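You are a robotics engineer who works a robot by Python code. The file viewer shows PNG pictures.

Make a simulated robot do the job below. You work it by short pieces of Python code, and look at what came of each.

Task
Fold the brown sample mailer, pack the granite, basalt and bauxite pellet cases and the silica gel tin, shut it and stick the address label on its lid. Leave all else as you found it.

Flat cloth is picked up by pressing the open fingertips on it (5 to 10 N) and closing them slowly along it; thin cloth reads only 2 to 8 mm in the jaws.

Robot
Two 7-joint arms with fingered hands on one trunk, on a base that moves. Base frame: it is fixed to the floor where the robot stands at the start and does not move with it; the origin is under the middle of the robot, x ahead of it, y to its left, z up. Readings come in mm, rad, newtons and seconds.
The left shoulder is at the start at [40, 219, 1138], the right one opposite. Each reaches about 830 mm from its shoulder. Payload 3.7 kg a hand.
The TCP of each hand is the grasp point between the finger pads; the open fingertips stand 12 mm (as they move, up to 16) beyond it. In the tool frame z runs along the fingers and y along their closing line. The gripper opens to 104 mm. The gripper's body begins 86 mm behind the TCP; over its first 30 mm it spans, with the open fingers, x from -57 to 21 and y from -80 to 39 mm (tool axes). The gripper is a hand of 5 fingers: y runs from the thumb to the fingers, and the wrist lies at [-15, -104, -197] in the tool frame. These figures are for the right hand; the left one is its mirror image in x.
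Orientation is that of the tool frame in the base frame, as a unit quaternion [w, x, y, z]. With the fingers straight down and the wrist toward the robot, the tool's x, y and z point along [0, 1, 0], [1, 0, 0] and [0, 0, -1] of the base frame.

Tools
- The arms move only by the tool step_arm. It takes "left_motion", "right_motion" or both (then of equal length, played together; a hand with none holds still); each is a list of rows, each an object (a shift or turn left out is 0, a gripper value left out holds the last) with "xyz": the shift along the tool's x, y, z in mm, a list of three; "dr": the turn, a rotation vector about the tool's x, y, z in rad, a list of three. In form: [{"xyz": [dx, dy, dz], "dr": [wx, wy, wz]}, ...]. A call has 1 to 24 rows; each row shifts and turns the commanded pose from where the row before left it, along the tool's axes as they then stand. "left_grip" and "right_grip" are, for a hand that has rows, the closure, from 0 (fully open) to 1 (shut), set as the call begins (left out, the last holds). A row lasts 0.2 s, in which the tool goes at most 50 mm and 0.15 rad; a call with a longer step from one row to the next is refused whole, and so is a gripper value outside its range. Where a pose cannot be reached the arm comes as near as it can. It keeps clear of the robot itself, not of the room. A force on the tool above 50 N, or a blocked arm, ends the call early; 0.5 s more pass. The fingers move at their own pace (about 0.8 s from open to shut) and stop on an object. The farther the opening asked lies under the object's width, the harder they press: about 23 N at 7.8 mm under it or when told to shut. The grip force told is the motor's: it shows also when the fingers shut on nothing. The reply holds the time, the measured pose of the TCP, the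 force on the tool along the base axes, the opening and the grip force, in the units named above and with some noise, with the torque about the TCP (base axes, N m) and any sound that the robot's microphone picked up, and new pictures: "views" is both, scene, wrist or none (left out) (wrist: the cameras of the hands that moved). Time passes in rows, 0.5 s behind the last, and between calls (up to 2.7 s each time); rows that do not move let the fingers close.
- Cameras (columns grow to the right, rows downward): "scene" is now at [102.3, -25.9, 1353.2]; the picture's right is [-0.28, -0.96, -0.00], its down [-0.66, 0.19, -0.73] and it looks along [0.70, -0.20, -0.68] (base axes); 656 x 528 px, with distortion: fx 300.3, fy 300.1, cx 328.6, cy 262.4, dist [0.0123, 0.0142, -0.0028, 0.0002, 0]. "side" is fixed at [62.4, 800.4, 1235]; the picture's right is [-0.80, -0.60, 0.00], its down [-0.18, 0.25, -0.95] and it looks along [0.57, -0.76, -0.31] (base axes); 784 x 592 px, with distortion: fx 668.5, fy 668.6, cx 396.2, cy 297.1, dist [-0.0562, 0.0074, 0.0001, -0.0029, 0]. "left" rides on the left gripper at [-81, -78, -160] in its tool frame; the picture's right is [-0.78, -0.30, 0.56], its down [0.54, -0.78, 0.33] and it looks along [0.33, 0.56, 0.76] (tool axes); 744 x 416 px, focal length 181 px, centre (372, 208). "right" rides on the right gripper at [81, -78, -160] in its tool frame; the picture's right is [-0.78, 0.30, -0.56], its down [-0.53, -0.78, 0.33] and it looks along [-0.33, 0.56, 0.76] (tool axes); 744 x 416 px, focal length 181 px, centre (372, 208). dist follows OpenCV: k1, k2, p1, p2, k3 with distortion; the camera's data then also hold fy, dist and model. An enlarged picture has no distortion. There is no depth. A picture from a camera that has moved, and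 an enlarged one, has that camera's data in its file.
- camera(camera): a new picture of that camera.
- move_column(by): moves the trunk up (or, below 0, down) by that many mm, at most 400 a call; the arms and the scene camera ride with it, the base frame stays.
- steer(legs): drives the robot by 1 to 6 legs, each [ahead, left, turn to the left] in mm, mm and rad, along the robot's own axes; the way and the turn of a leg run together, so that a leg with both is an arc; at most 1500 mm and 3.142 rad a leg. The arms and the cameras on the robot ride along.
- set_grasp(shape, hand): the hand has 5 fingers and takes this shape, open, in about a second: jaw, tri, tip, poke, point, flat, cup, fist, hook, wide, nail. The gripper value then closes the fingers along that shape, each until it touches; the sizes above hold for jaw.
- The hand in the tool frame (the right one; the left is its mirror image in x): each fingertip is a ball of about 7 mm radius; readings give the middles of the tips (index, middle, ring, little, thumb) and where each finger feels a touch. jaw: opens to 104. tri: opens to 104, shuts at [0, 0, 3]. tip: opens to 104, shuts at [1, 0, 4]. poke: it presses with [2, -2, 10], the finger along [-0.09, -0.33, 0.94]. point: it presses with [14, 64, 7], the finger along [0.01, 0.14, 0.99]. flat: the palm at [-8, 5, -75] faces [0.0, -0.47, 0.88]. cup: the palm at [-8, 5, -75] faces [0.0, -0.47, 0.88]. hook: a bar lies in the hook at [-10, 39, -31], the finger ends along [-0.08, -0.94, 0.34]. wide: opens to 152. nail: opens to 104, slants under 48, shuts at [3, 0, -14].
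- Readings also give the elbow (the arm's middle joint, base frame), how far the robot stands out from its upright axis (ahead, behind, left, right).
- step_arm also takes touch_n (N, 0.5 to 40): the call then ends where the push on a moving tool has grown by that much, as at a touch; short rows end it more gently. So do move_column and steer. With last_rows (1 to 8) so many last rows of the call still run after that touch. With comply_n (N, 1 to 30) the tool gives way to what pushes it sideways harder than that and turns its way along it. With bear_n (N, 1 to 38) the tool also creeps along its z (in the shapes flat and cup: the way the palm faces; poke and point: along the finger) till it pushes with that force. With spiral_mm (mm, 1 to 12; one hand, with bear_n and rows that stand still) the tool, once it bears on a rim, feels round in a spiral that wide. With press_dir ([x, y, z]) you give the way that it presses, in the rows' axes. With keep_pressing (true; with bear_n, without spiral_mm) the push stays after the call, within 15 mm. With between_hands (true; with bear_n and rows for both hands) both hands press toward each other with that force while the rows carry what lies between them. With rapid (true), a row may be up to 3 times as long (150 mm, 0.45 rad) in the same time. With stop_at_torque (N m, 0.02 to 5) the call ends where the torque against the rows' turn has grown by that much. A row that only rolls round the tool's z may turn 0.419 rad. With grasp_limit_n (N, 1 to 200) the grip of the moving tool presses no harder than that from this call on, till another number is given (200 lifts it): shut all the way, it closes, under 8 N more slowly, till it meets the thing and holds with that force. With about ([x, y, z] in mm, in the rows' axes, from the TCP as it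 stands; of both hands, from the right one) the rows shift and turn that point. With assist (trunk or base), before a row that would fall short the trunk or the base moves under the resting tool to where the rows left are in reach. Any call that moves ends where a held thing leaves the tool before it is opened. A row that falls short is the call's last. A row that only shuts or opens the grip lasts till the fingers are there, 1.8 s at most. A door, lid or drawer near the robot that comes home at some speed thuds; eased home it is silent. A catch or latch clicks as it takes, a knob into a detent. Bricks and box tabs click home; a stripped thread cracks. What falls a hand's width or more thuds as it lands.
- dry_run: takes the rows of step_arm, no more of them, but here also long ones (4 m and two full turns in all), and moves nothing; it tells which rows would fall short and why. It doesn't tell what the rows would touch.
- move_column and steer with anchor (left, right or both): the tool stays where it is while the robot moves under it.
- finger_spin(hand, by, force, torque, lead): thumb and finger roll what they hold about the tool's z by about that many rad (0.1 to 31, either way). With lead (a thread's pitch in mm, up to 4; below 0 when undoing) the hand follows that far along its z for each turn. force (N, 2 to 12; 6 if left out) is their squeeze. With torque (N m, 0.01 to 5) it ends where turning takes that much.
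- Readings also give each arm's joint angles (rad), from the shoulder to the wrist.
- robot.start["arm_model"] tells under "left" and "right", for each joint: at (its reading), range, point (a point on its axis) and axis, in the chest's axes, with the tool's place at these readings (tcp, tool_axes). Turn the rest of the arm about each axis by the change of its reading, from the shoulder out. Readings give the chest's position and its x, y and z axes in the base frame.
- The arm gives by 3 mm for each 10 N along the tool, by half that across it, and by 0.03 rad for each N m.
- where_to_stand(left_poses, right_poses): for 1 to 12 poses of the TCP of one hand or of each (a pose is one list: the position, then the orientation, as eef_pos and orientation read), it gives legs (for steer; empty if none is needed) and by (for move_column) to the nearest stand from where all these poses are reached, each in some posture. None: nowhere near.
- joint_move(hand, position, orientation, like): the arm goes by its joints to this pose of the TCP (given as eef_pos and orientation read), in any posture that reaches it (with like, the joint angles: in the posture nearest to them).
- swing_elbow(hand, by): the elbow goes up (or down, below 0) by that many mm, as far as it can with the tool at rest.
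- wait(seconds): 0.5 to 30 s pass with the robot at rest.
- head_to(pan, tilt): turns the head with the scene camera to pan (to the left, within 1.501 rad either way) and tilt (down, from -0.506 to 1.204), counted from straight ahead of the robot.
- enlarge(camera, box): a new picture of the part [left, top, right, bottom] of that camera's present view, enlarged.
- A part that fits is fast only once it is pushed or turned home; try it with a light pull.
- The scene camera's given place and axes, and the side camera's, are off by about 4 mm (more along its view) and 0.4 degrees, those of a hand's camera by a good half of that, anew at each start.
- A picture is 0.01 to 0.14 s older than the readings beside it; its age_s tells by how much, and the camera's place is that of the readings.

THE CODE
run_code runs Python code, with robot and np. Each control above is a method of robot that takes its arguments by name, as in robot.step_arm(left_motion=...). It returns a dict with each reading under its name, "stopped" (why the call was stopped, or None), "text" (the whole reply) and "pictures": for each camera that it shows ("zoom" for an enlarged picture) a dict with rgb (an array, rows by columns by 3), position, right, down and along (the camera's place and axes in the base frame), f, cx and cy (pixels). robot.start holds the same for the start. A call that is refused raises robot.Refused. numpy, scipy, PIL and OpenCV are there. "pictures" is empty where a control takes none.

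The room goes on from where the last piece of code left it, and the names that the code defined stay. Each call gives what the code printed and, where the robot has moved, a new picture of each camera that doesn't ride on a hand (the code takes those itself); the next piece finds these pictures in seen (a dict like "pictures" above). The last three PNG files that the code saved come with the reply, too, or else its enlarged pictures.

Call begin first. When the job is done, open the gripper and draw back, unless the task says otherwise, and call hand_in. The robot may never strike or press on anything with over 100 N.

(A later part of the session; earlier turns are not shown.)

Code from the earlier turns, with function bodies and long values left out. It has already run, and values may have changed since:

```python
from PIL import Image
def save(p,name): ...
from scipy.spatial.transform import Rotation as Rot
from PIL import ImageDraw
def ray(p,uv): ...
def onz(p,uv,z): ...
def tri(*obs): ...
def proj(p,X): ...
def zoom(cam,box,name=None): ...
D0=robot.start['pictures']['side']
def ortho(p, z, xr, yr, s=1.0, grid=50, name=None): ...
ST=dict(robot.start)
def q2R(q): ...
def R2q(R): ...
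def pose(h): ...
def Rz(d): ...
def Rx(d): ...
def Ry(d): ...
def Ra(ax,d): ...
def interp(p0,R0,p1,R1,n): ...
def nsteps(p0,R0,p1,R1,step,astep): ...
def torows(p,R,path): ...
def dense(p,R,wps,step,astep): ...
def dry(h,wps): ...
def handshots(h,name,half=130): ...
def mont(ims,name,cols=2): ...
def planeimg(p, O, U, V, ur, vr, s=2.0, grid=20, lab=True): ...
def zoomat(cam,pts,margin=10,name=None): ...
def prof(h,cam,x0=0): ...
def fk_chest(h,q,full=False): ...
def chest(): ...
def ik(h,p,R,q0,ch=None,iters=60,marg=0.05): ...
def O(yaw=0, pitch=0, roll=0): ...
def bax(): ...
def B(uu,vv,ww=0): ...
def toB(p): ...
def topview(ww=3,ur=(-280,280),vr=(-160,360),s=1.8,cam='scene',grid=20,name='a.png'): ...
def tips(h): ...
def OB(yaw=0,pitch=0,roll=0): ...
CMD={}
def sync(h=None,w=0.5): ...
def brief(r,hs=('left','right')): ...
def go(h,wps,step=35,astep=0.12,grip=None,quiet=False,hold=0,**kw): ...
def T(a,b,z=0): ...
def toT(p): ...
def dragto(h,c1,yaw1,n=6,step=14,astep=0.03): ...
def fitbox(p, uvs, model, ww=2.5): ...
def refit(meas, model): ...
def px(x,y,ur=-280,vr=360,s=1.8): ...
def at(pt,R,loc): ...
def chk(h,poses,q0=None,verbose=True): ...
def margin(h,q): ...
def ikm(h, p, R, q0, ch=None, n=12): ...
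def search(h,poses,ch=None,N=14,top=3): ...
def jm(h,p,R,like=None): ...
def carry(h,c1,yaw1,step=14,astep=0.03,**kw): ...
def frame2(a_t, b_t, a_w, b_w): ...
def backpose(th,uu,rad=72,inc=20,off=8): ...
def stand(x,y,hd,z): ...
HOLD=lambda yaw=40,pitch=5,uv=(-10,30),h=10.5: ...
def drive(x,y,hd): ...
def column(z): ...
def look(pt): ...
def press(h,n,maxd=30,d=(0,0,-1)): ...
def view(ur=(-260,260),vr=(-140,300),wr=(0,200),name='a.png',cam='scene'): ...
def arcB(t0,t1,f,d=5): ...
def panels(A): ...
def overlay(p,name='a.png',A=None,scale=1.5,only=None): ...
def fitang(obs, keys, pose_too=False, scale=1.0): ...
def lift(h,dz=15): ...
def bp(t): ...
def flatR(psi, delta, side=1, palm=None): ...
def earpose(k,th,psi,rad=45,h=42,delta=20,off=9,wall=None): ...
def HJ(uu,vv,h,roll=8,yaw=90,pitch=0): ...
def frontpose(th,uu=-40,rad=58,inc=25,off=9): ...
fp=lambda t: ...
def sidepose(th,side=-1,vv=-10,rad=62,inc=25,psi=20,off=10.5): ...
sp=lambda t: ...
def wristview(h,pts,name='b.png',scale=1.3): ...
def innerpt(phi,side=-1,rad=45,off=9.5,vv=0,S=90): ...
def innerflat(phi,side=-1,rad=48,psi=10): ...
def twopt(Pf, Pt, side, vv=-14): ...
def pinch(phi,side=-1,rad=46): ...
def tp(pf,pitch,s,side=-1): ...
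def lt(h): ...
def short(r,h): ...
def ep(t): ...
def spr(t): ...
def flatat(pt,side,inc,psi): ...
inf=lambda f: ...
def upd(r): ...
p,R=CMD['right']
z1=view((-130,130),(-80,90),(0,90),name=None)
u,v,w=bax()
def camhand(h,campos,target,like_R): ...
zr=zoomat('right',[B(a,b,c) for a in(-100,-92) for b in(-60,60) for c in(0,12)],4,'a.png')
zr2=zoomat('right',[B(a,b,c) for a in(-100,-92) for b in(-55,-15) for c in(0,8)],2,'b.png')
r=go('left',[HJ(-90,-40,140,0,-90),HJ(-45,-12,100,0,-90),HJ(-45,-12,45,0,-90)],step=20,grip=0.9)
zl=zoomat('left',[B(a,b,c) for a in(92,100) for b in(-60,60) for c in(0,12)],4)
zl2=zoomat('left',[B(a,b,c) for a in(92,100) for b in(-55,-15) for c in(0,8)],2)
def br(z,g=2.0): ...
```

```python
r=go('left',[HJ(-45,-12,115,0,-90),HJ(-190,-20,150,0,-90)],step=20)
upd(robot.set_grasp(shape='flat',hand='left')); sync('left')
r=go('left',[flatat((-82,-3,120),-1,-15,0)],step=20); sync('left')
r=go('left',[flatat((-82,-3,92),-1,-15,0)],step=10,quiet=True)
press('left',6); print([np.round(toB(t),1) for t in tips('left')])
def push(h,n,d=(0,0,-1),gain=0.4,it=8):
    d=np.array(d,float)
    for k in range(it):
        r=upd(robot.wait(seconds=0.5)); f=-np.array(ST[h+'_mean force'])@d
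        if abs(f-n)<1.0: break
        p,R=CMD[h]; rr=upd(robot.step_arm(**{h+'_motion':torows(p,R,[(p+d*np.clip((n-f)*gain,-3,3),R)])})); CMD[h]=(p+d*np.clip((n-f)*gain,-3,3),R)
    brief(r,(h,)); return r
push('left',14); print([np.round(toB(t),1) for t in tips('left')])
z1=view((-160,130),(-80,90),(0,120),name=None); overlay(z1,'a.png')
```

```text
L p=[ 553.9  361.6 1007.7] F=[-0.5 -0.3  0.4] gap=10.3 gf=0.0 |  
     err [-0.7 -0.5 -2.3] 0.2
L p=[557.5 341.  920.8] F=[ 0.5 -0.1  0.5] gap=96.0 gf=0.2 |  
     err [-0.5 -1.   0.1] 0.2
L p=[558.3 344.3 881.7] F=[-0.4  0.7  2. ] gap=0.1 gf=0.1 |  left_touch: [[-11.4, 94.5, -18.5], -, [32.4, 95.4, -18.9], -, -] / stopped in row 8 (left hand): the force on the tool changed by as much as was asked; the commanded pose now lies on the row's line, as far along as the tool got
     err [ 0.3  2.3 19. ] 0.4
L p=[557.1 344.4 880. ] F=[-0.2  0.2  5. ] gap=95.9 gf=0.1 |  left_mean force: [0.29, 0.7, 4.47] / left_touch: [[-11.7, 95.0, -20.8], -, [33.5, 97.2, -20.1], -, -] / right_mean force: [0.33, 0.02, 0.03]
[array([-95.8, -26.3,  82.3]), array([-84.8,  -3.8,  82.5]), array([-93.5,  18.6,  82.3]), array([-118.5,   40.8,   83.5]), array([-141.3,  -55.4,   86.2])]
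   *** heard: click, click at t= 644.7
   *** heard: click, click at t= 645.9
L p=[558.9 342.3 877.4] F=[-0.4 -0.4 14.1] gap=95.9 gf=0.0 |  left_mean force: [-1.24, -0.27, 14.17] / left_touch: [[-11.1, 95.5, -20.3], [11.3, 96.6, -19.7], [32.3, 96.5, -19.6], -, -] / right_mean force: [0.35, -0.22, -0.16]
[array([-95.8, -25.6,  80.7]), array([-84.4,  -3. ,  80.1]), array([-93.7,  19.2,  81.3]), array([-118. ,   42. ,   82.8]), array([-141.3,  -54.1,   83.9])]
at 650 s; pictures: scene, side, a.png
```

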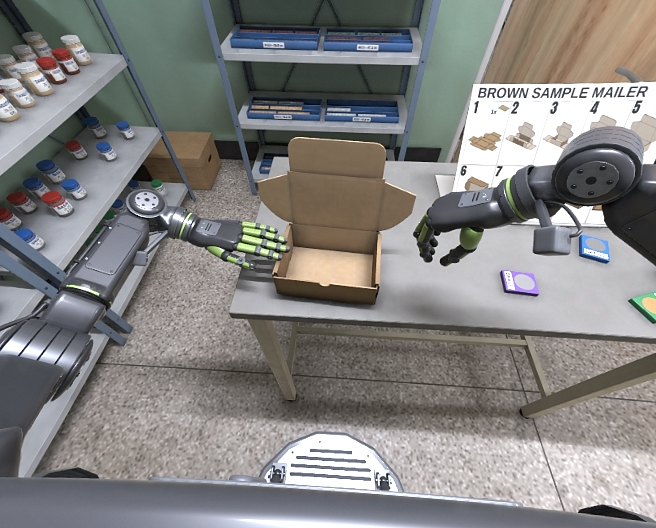

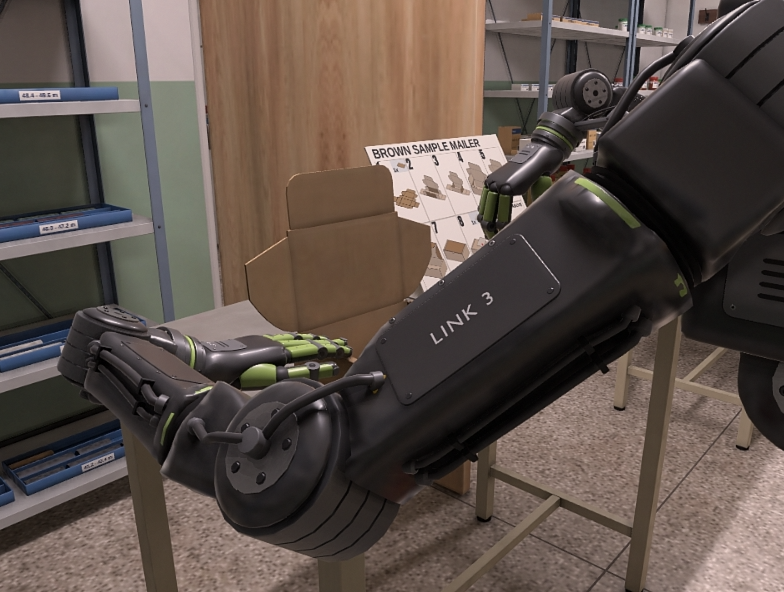

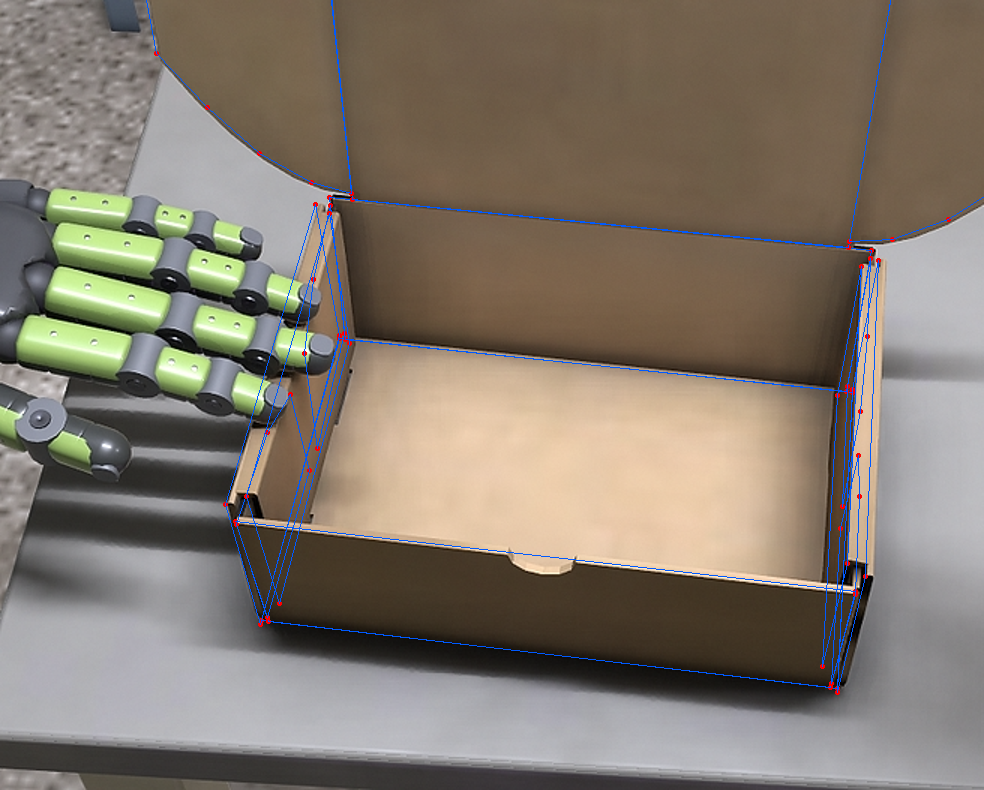

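```python
p,R=CMD['left']; r=go('left',(p+12*w,R),step=4,hold=4); sync('left')
print('second press'); press('left',5); push('left',14)
p,R=CMD['left']; r=go('left',(p+12*w,R),step=4,hold=4); sync('left')
p,R=CMD['left']; r=go('left',(p+50*w-70*u,R),step=20,quiet=True)
upd(robot.set_grasp(shape='flat',hand='right')); sync('right')
r=go('right',[flatat((130,-3,135),1,-15,0),flatat((84,-3,120),1,-15,0)],step=20); sync('right')
r=go('right',[flatat((84,-3,92),1,-15,0)],step=10,quiet=True)
print('right press'); press('right',5); push('right',13); print([np.round(toB(t),1) for t in tips('right')])
p,R=CMD['right']; r=go('right',(p+12*w,R),step=4,hold=4); sync('right')
p,R=CMD['right']; r=go('right',(p+60*w+70*u,R),step=20,quiet=True)
z1=view((-130,130),(-80,90),(0,90),name='a.png')
```

```text
L p=[557.1 343.1 881.5] F=[0.7 0.5 2.2] gap=95.9 gf=0.1 |  left_mean force: [-0.36, -0.75, 4.56] / left_touch: [[-10.5, 93.9, -18.4], -, [32.8, 96.6, -18.1], -, -] / right_mean force: [0.2, 0.08, -0.12]
     err [-1.2 -1.2  1.2] 0.4
second press
L p=[559.4 344.3 880.4] F=[-0.8  0.1  2.1] gap=0.2 gf=0.0 |  left_touch: [[-10.6, 93.8, -19.4], -, [33.6, 95.9, -17.9], -, -] / stopped in row 3 (left hand): the force on the tool changed by as much as was asked; the commanded pose now lies on the row's line, as far along as the tool got
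     err [ 0.3  0.4 29.9] 0.3
L p=[558.9 344.3 879.3] F=[0.7 0.  5.1] gap=0.0 gf=0.1 |  left_mean force: [0.6, 0.22, 5.54] / left_touch: [[-12.5, 94.9, -18.8], -, [33.0, 96.6, -19.3], -, -] / right_mean force: [-0.17, 0.2, 0.04]
L p=[558.  343.2 876.7] F=[-0.6 -0.6 13. ] gap=0.0 gf=0.0 |  left_mean force: [-0.25, -0.14, 13.05] / left_touch: [[-11.3, 95.5, -20.7], [11.1, 98.6, -20.5], [33.5, 97.5, -19.7], -, -] / right_mean force: [-0.11, -0.02, -0.01]
L p=[557.7 343.5 883. ] F=[-0.3  0.6  2.3] gap=95.9 gf=0.1 |  left_mean force: [-0.04, -0.07, 4.34] / left_touch: [[-10.5, 92.7, -18.9], -, [31.9, 95.6, -16.8], -, -] / right_mean force: [0.1, 0.26, 0.12]
     err [-1.7 -0.8  0.8] 0.2
R p=[504.    2.8 920.1] F=[-0.7 -0.4  0.1] gap=95.9 gf=0.0 |  
     err [ 0.2 -0.1 -0.6] 0.3
right press
R p=[503.8   3.2 877.5] F=[0.8 0.2 1. ] gap=0.0 gf=0.1 |  right_touch: [[11.9, 88.0, -26.5], -, [-31.6, 88.0, -26.5], -, -] / stopped in row 10 (right hand): the force on the tool changed by as much as was asked; the commanded pose now lies on the row's line, as far along as the tool got
     err [-0.   0.3 14.8] 0.5
R p=[503.9   3.6 877.8] F=[0.6 1.3 4. ] gap=96.1 gf=0.0 |  left_mean force: [-0.58, -0.36, -0.22] / right_mean force: [0.1, 0.69, 3.3] / right_touch: [[12.4, 87.0, -26.5], -, [-31.6, 87.2, -27.8], -, -]
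R p=[503.3   5.9 875.6] F=[ 0.6  1.2 14.2] gap=96.0 gf=0.1 |  left_mean force: [0.46, -0.25, -0.16] / right_mean force: [0.3, 1.48, 13.26] / right_touch: [[11.8, 85.2, -26.7], [-10.3, 85.2, -27.9], [-31.5, 85.0, -27.4], -, -]
[array([ 94.5, -26.3,  77.4]), array([81.9, -4.5, 78.4]), array([93.3, 19. , 77.5]), array([117.6,  40.7,  81.5]), array([138.3, -55.1,  81.8])]
R p=[503.9   1.7 878.5] F=[-0.5  0.7  1. ] gap=96.0 gf=0.0 |  left_mean force: [-0.03, 0.1, -0.01] / right_mean force: [0.02, 0.82, 2.68] / right_touch: [[10.7, 85.3, -27.4], -, -, -, -]
     err [ 0.1 -1.5  0.3] 0.2
at 687 s; pictures: scene, side, a.png
```

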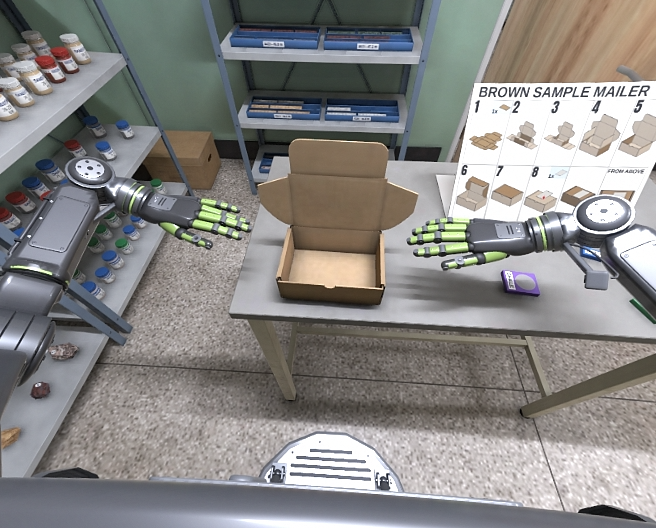

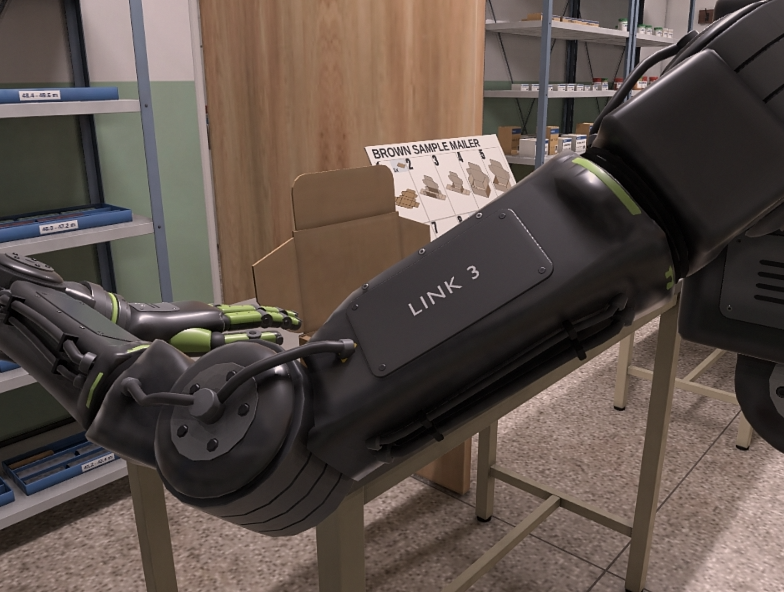

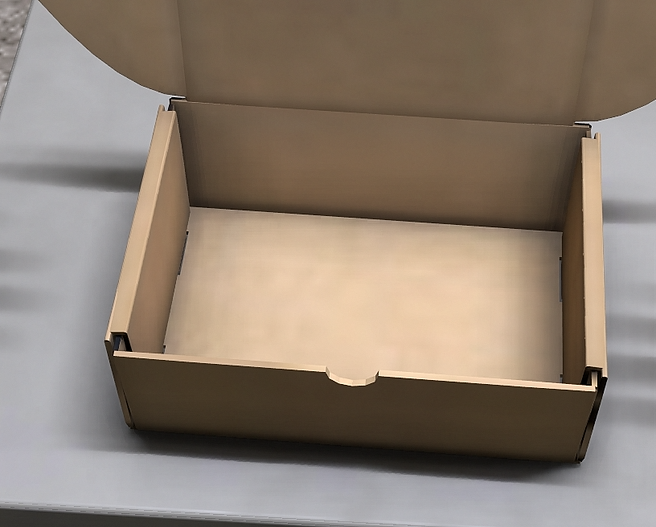

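```python
fitang([(z1,(114,352),'F',1),(z1,(595,387),'F',2),(z1,(171,98),'Bk',1),(z1,(592,124),'Bk',2),(z1,(578,460),'F',3),(z1,(134,428),'F',0),(z1,(106,338),'SL',1),(z1,(162,107),'SL',2),(z1,(606,376),'SR',1),(z1,(599,135),'SR',2)],['F','Bk','SL','SR'],True,scale=1)
u,v,w=bax()
zl=zoomat('scene',[B(a,b,c) for a in(-105,-85) for b in(-50,60) for c in(0,10)],1)
zr=zoomat('scene',[B(a,b,c) for a in(85,105) for b in(-50,60) for c in(0,10)],1)
mont([Image.fromarray(zl['rgb']),Image.fromarray(zr['rgb'])],'b.png')
a=zoomat('left',[B(a,b,c) for a in(90,104) for b in(-60,60) for c in(0,40)],4); b=zoomat('right',[B(a,b,c) for a in(-104,-90) for b in(-60,60) for c in(0,40)],4)
mont([br(a,1.5),br(b,1.3)],'c.png',1)
```

```text
{'F': 86.0, 'Bk': 84.0, 'SL': 89.1, 'SR': 89.1} res [ 0.7 -0.4  1.3  0.5  0.2 -0.5 -1.4  0.6 -4.7  1.7  3.6 -0.   0.7  1.9 -0.8 -2.6  0.1  0.9 -0.  -2.3] {'c': array([540.263, 164.   , 860.   ]), 'yaw': np.float64(-6.448718103352072)}
at 687 s; pictures: b.png, c.png
```

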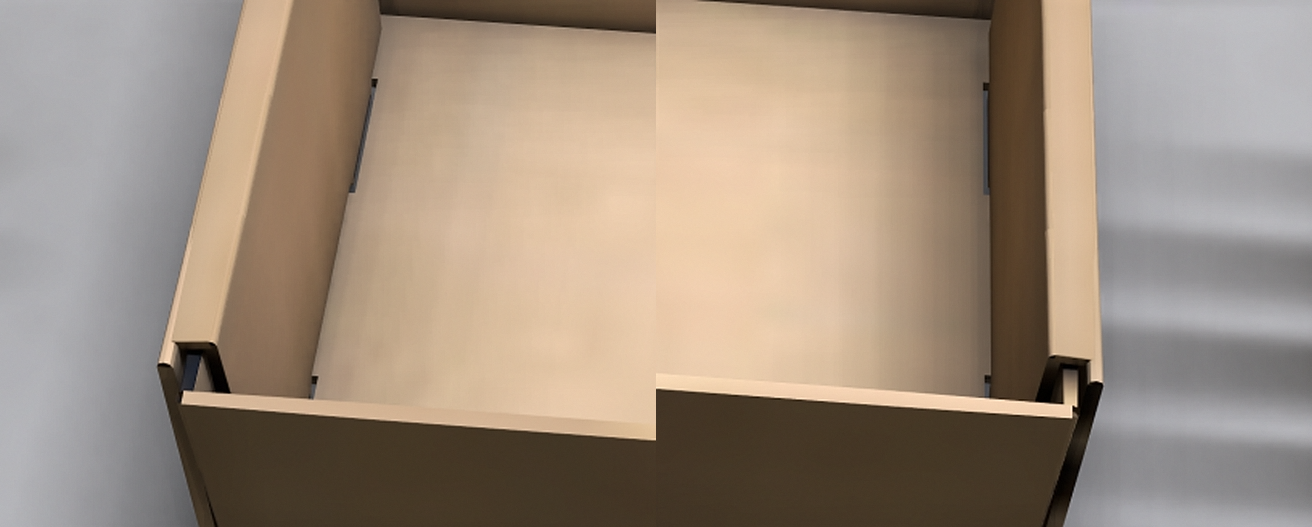

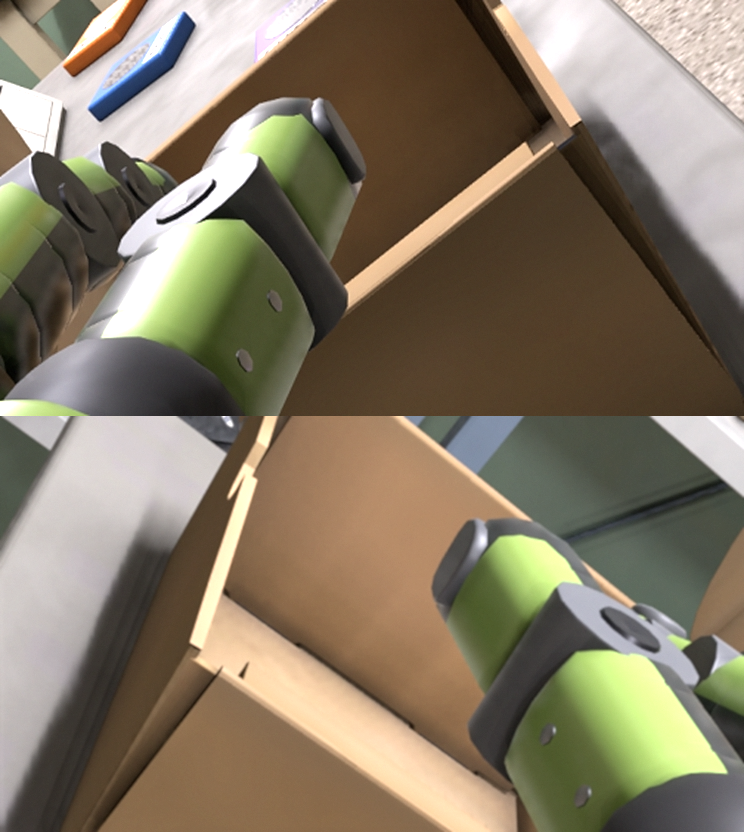

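```python
upd(robot.set_grasp(shape='jaw',hand='left')); upd(robot.set_grasp(shape='jaw',hand='right')); sync()
r=go('left',[((400,420,1080),O(-45,10))],step=30,grip=0.7)
r=go('right',[((400,-120,1100),O(45,10))],step=30)
p,R=pose('left')
drive(0,250,-5)
drive(-20,-560,-5)
look((600,-620,870))
zoomat('scene',[(x,y,z) for x in(380,900) for y in(-380,-760) for z in(860,930)],3,'a.png')
```

```text
L p=[ 400.9  422.4 1079.5] F=[ 0.   0.6 -0.6] gap=32.3 gf=0.0 |  
     err [ 0.9  2.4 -0.5] 0.3
R p=[ 399.1 -120.3 1098.6] F=[ 0.3  0.  -0.6] gap=100.5 gf=0.1 |  
     err [-0.9 -0.3 -1.4] 0.3
L p=[ 340.   483.3 1081.8] F=[-0.9  0.   0. ] gap=32.3 gf=0.1 | R p=[ 337.7  -57.5 1097.9] F=[-0.3 -0.9  0. ] gap=100.5 gf=0.1 |  
[1.2, 248.2, -0.082] [0.7, 249.0, 1215.6] [437.0, 305.0, 593.0, 603.0]
L p=[ 320.8 -313.7 1080.6] F=[-0.2  0.8  0. ] gap=32.3 gf=0.0 | R p=[ 321.6 -854.6 1098.3] F=[-1.1  0.3  0. ] gap=98.1 gf=0.1 |  
[-16.5, -555.1, -0.066] [-16.1, -551.8, 1216.1] [438.0, 305.0, 593.0, 603.0]
at 704 s; pictures: scene, side, a.png
```

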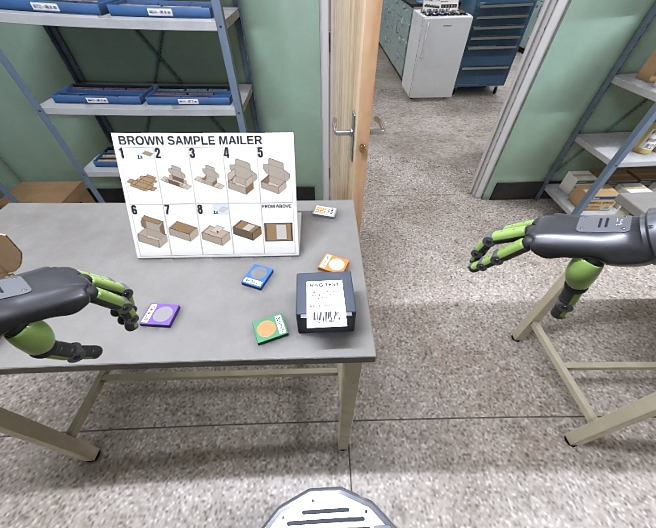

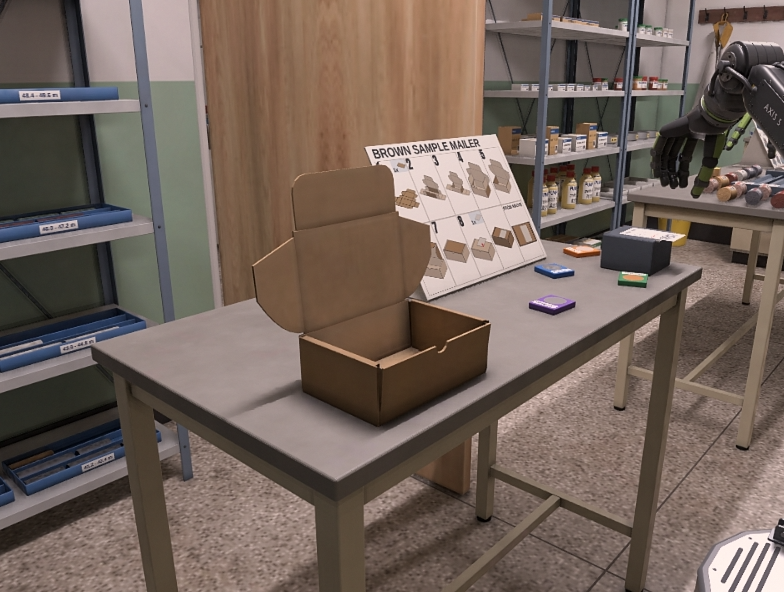

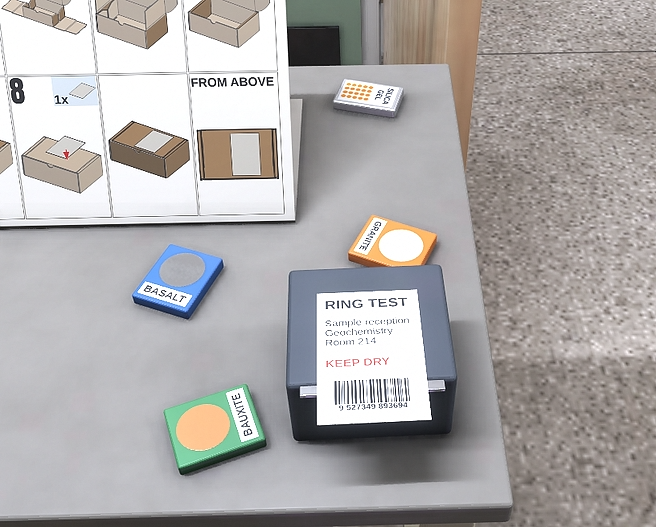

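```python
def top(c,z,half=60,s=4,cam='scene',grid=10):
    zz=zoomat(cam,[(c[0]+a,c[1]+b,z) for a in(-half,half) for b in(-half,half)],2)
    return planeimg(zz,(0,0,z),(0,-1,0),(1,0,0),(-c[1]-half,-c[1]+half),(c[0]-half,c[0]+half),s,grid),zz
S=seen['scene']
cs={k:onz(S,uv,872)[:2].round() for k,uv in dict(basalt=(258,276),bauxite=(270,328),granite=(334,263),tin=(325,210)).items()}; print(cs)
ims=[];ZZ={}
for k,c in cs.items():
    I,ZZ[k]=top(c,872); ims.append(I)
mont(ims,'a.png')
zs=zoom('side',[525,215,705,300],'b.png')
zl=zoom('scene',[285,262,370,345],'c.png')
```

```text
{'basalt': array([ 589., -447.]), 'bauxite': array([ 438., -479.]), 'granite': array([ 612., -638.]), 'tin': array([ 839., -640.])}
at 710 s; pictures: a.png, b.png, c.png
```

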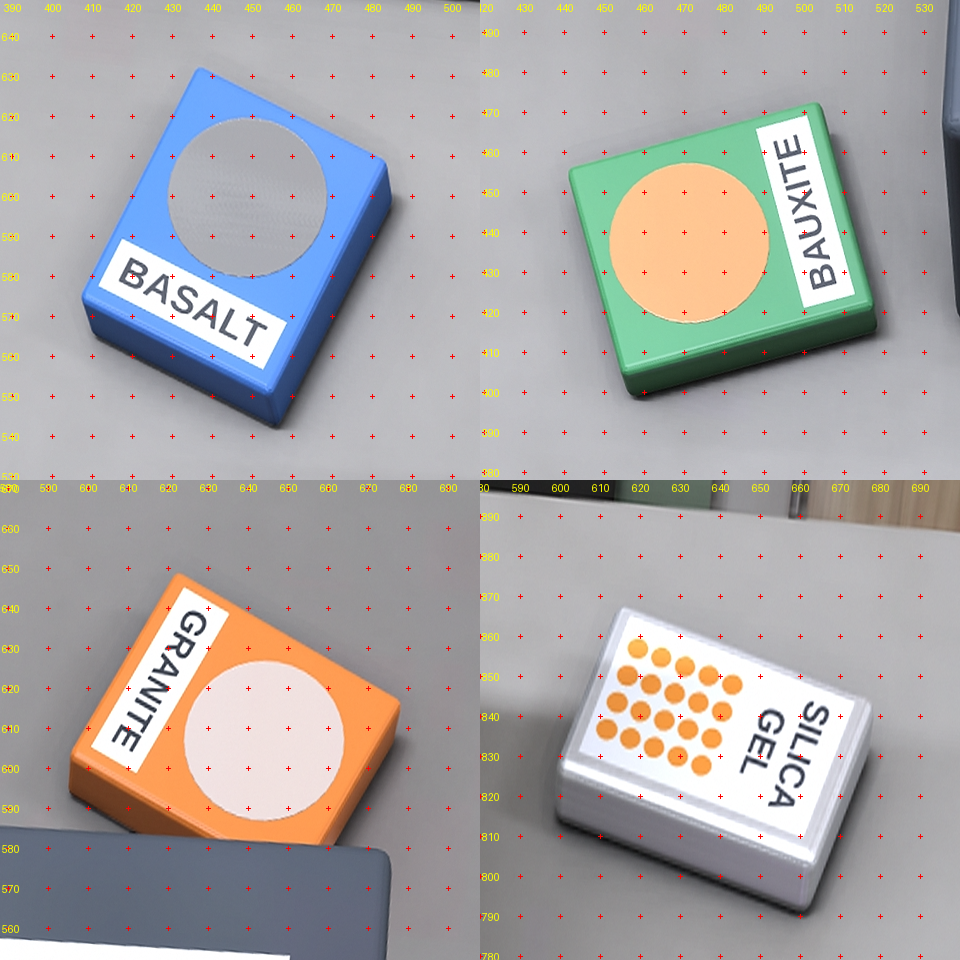

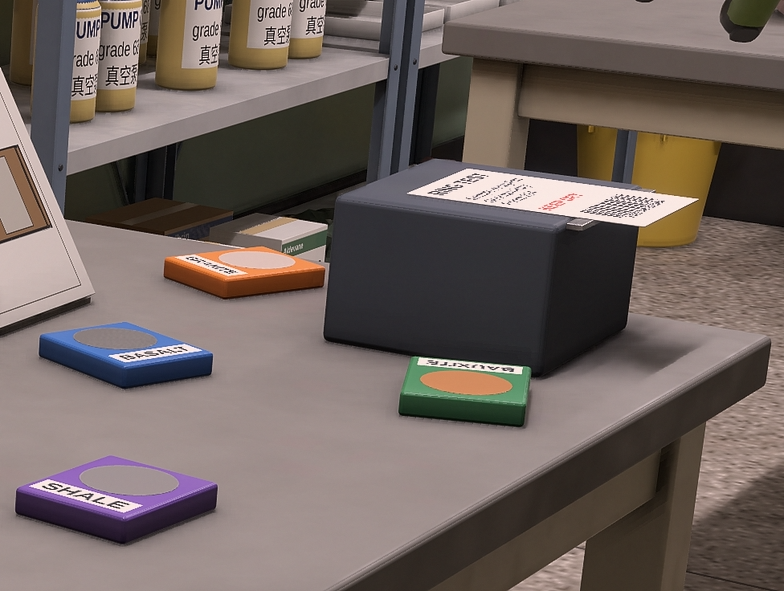

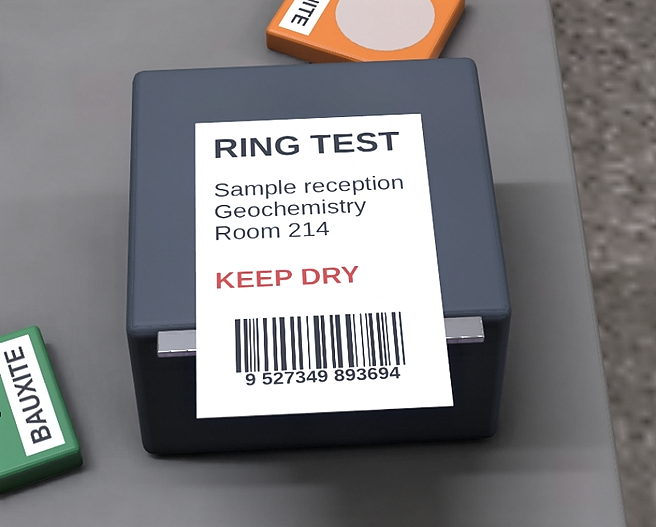

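```python
ITEM=dict(basalt=((591.5,-446),63,53),bauxite=((439,-479.5),15,53),granite=((609.5,-636.5),-30.4,53),tin=((832,-638),68,67))
upd(robot.set_grasp(shape='tip',hand='right')); upd(robot.set_grasp(shape='tip',hand='left')); sync()
r=go('right',(None,None),grip=0.36,hold=4); print(ST['right_fingertips'])
r=go('left',(None,None),grip=0.36,hold=4); print(ST['left_fingertips'])
r=upd(robot.head_to(pan=-0.6,tilt=0.75)); P=r['pictures']['scene']; save(P,'a.png')
I=prof('right','scene',0)
r=go('right',((250,-800,1000),None),quiet=True)
P=robot.camera(camera='scene')['pictures']['scene']
mont([ortho(P,0,(-100,1700),(-2000,-300),0.35,200),I],'b.png')
print('card',[onz(S,uv,862) for uv in[(299,256),(301,212)]], tri((S,(296,132)),(D0,(497,134))))
```

```text
R p=[ 323.1 -856.1 1098.5] F=[ 0.4 -0.1  0.3] gap=70.1 gf=0.1 |  left_mean force: [0.16, 0.01, 0.0] / right_mean force: [0.06, -0.06, 0.03]
     err [0. 0. 0.] 0.1
[[1.3, 40.3, 5.0], [-8.7, -4.0, -46.9], [-25.3, -7.2, -55.4], [-35.7, -7.9, -61.6], [0.3, -41.5, 2.9]]
L p=[ 322.4 -315.4 1080.5] F=[ 0.5 -0.4 -0.1] gap=70.6 gf=0.0 |  left_mean force: [0.08, -0.05, 0.01] / right_mean force: [-0.23, -0.05, 0.12]
     err [ 2.9 -0.9 -1. ] 0.0
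[[0.6, 40.3, 4.4], [8.7, -3.7, -46.9], [25.1, -7.0, -55.8], [37.3, -8.0, -61.7], [0.7, -41.0, 3.4]]
R p=[ 267.4 -811.2 1023.8] F=[0.6 0.8 0.1] gap=70.2 gf=0.0 |  right hand out of reach, approached as far as the arm can: row 4 (row 4: joint 4 at its end (1 is at the shoulder); short by 31.0 mm and 0.0 rad)
     err [ 17.4 -11.2  23.8] 0.1
card [array([ 657.577, -550.214,  862.   ]), array([ 850.871, -565.713,  862.   ])] (array([ 803.978, -569.439, 1126.118]), [1.0, 1.0])
at 723 s; pictures: scene, side, a.png, b.png
```

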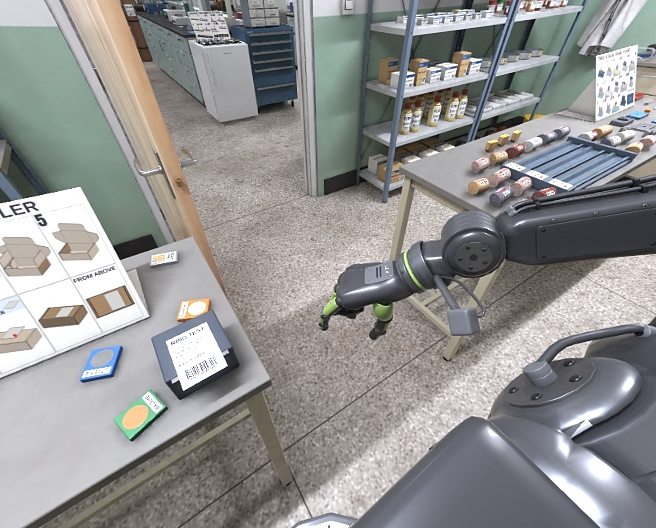

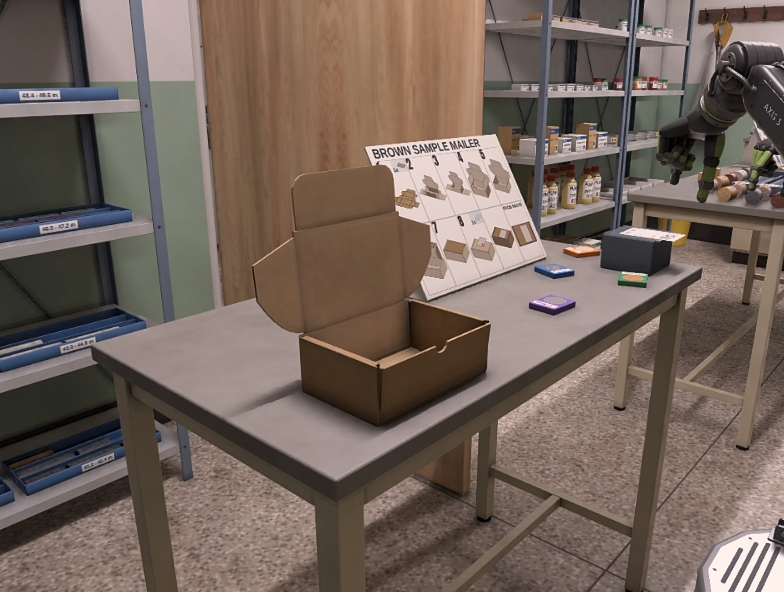

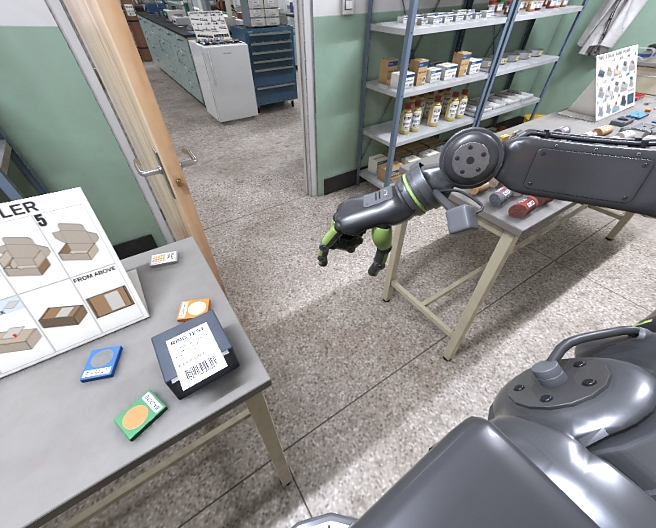

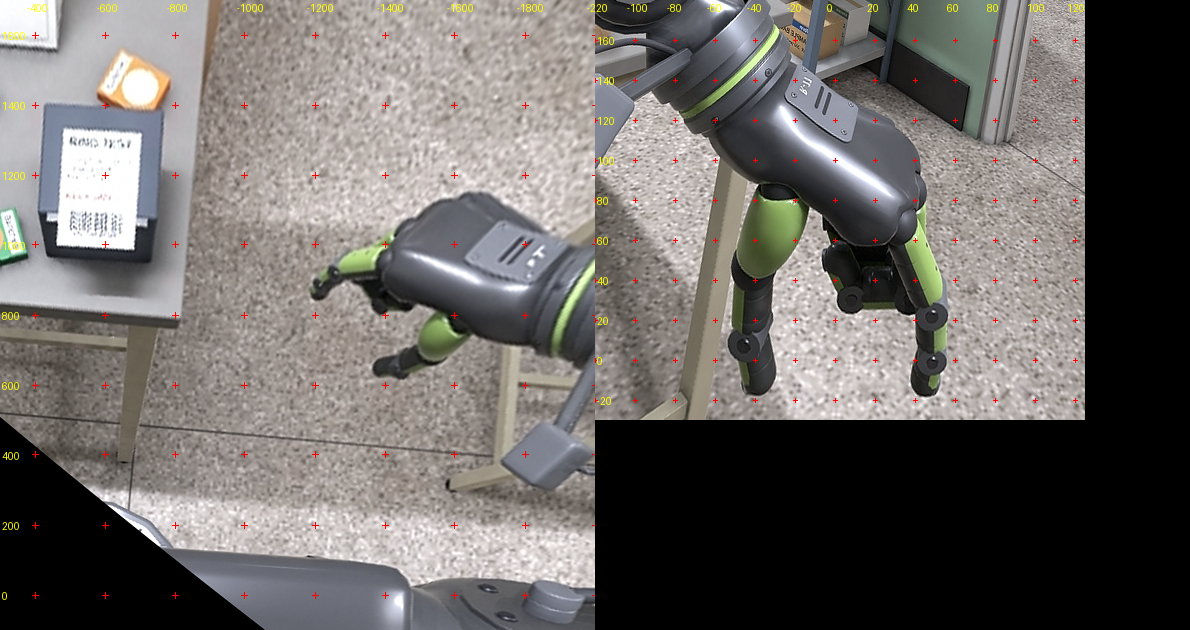

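```python
r=go('right',((380,-830,1090),O(30,5)),quiet=True)
drive(120,-450,-5)
look((560,-540,870))
ims=[]
for k in ('granite','basalt'):
    I,_=top(ITEM[k][0],872,half=50); ims.append(I)
mont(ims,'a.png')
c,yaw,wd=ITEM['granite']
pl=[((c[0],c[1],1060),O(yaw)),((c[0],c[1],900),O(yaw))]
chk('left',pl); r=dry('left',pl)
c,yaw,wd=ITEM['basalt']
pr=[((c[0],c[1],1060),O(yaw)),((c[0],c[1],900),O(yaw))]
chk('right',pr); r=dry('right',pr)
```

```text
L p=[ 466. -214. 1081.] F=[-0.6 -0.1 -0.3] gap=70.6 gf=0.1 | R p=[ 513.4 -734.1 1086.4] F=[ 0.2  0.5 -0.2] gap=70.2 gf=0.2 |  
[121.9, -445.6, -0.091] [123.8, -444.9, 1217.2] [467.0, 302.0, 593.0, 587.0]
[ 610. -636. 1060.] e=0.600 [-1.1   2.52  1.2   2.07  1.18 -0.73  1.26] elbow [ 440.  -83. 1332.]
[ 610. -636.  900.] e=0.787 [-1.1   2.52  0.91  2.05  1.01 -0.45  1.35] elbow [ 441.  -81. 1327.]
every row is in reach
left fingertips at the last pose, as now bent (base frame): [[644.0, -658.0, 897.0], [610.0, -628.0, 948.0], [616.0, -612.0, 957.0], [621.0, -602.0, 963.0], [574.0, -617.0, 898.0]]
[ 592. -446. 1060.] e=0.000 [ 1.17  0.26 -0.9   1.69  1.19 -1.48 -0.01] elbow [ 423. -760. 1109.]
[ 592. -446.  900.] e=0.000 [ 0.89  0.3  -1.03  1.61  1.01 -1.2  -0.16] elbow [ 377. -768. 1032.]
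every row is in reach
right fingertips at the last pose, as now bent (base frame): [[609.0, -410.0, 895.0], [598.0, -453.0, 947.0], [611.0, -463.0, 955.0], [620.0, -469.0, 962.0], [573.0, -482.0, 897.0]]
at 728 s; pictures: scene, side, a.png
```

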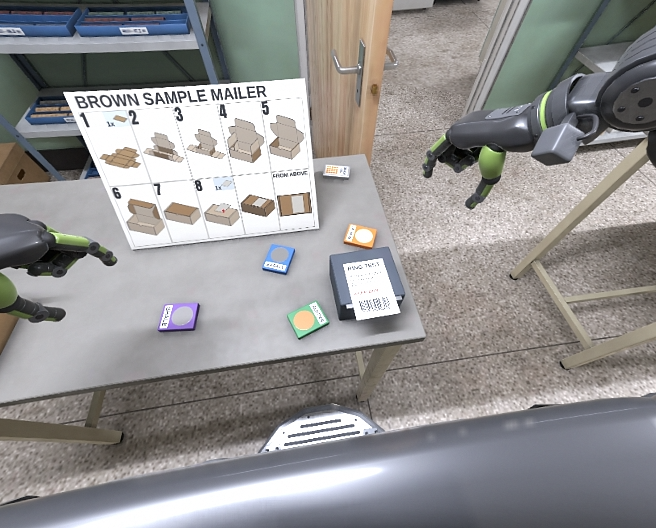

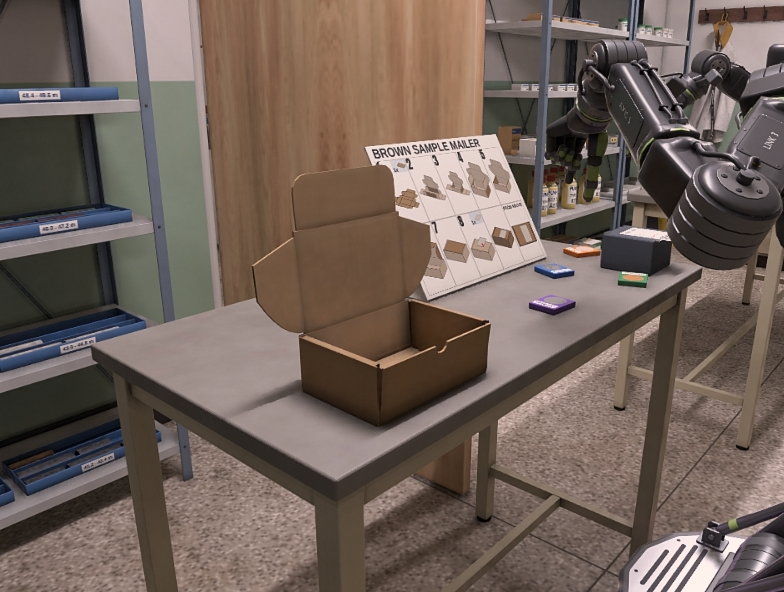

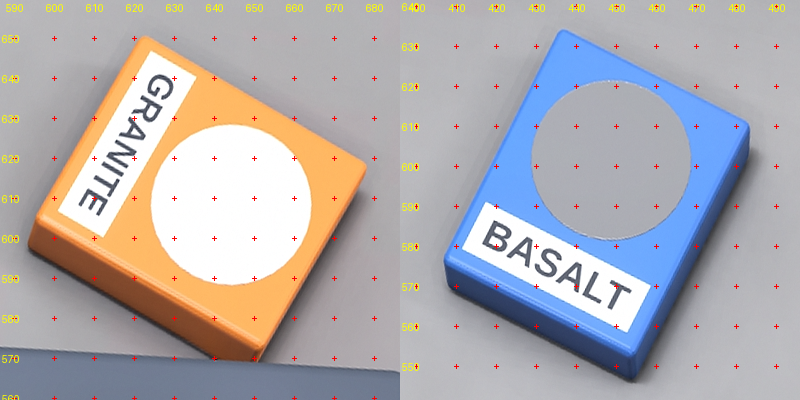

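```python
ITEM['granite']=((611,-636.8),-30.2,53); ITEM['basalt']=((593.5,-445.5),63,53)
print(ST['left_joint angles'],ST['right_joint angles'])
r=go('right',((480,-860,1090),O(30,5)),quiet=True)
def hover(h,k,z=893,zt=1060):
    c,yaw,wd=ITEM[k]; g=(106-(wd+17))/100
    r=go(h,[((c[0],c[1],zt),O(yaw))],step=30,grip=g,quiet=True); r=go(h,[((c[0],c[1],z+25),O(yaw))],step=20,quiet=True); sync(h)
    r=go(h,[((c[0],c[1],z),O(yaw))],step=8); print(ST[h+'_joint angles'],tips(h)[[0,4]])
    pts=[(c[0]+a,c[1]+b,zz) for a in(-55,55) for b in(-55,55) for zz in(860,900)]
    zs=[zoomat(cam,pts,3) for cam in('scene',h)]
    ims=[]
    for zq in zs:
        I=Image.fromarray(zq['rgb']); d=ImageDraw.Draw(I); Q=Rz(yaw); L=65 if wd==53 else 44
        uv=proj(zq,[np.array([c[0],c[1],872])+Q@np.array([a*wd/2,b*L/2,0]) for a,b in[(-1,-1),(1,-1),(1,1),(-1,1),(-1,-1)]]); d.line([tuple(t) for t in uv],fill=(255,0,0))
        for t in tips(h)[[0,4]]:
            for zz,col in((t[2],(0,255,0)),(868,(0,0,255))):
                x,y=proj(zq,[t[0],t[1],zz])[0]; d.ellipse([x-3,y-3,x+3,y+3],fill=col)
        ims.append(I)
    mont(ims,'a.png')
hover('left','granite')
```

```text
[-0.281, 1.171, 0.693, 2.482, 1.606, -1.288, 0.026] [0.737, 1.185, -0.368, 2.203, 1.41, -1.346, 0.215]
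L p=[ 610.8 -637.2  893.2] F=[ 0.2 -0.4  0.5] gap=70.6 gf=0.0 |  
     err [-0.2 -0.4  0.2] 0.1
[1.119, -0.009, -1.408, 1.367, 0.574, -1.232, 0.969] [[ 645.913 -656.986  888.8  ]
 [ 575.737 -615.938  889.8  ]]
at 739 s; pictures: scene, side, a.png
```

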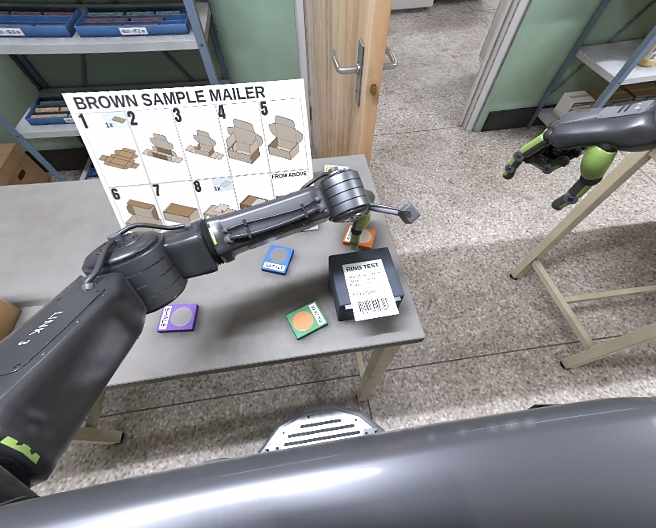

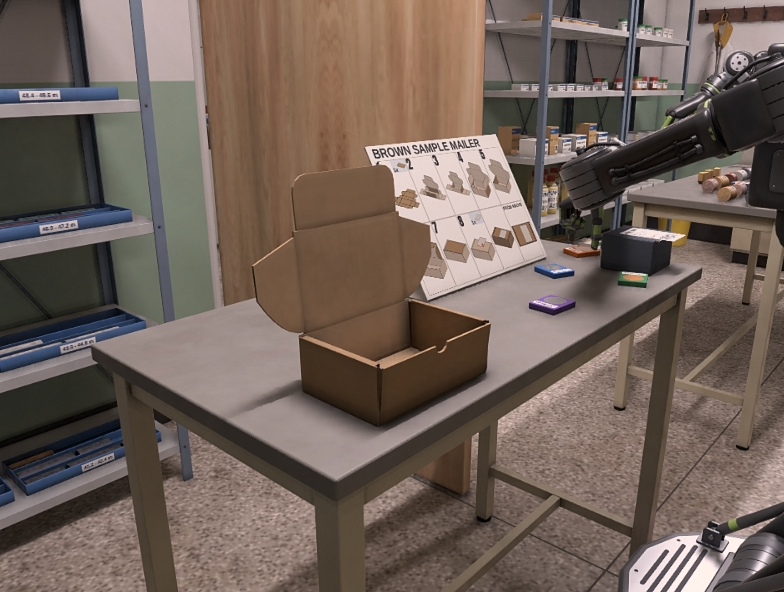

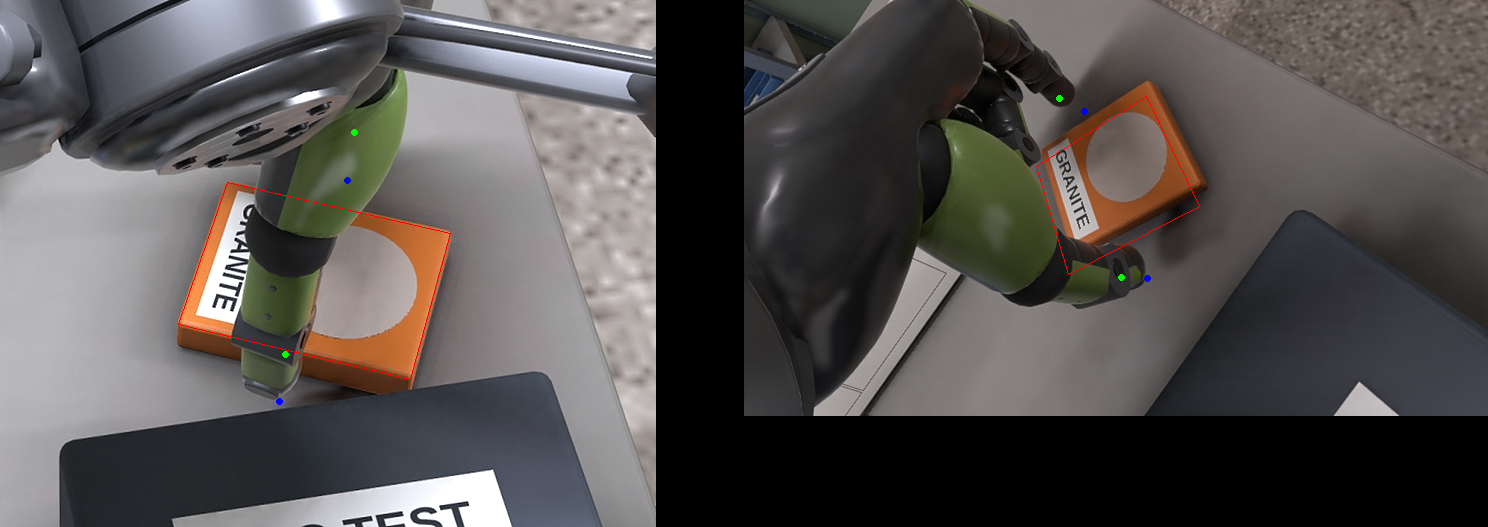

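```python
p1=robot.camera(camera='scene')['pictures']['scene']; p2=robot.camera(camera='side')['pictures']['side']; p3=robot.camera(camera='left')['pictures']['left']
save(p1,'a.png'); save(p2,'b.png'); save(p3,'c.png')
brief(ST); print(tips('left'))
```

```text
L p=[ 610.8 -637.2  893.2] F=[ 0.2 -0.4  0.5] gap=70.6 gf=0.0 | R p=[ 480.3 -859.1 1087.3] F=[0.  0.1 0.1] gap=70.2 gf=0.0 |  
[[ 645.913 -656.986  888.8  ]
 [ 611.987 -627.821  940.1  ]
 [ 617.4   -611.992  949.   ]
 [ 622.683 -600.95   954.9  ]
 [ 575.737 -615.938  889.8  ]]
at 739 s; pictures: a.png, b.png, c.png
```

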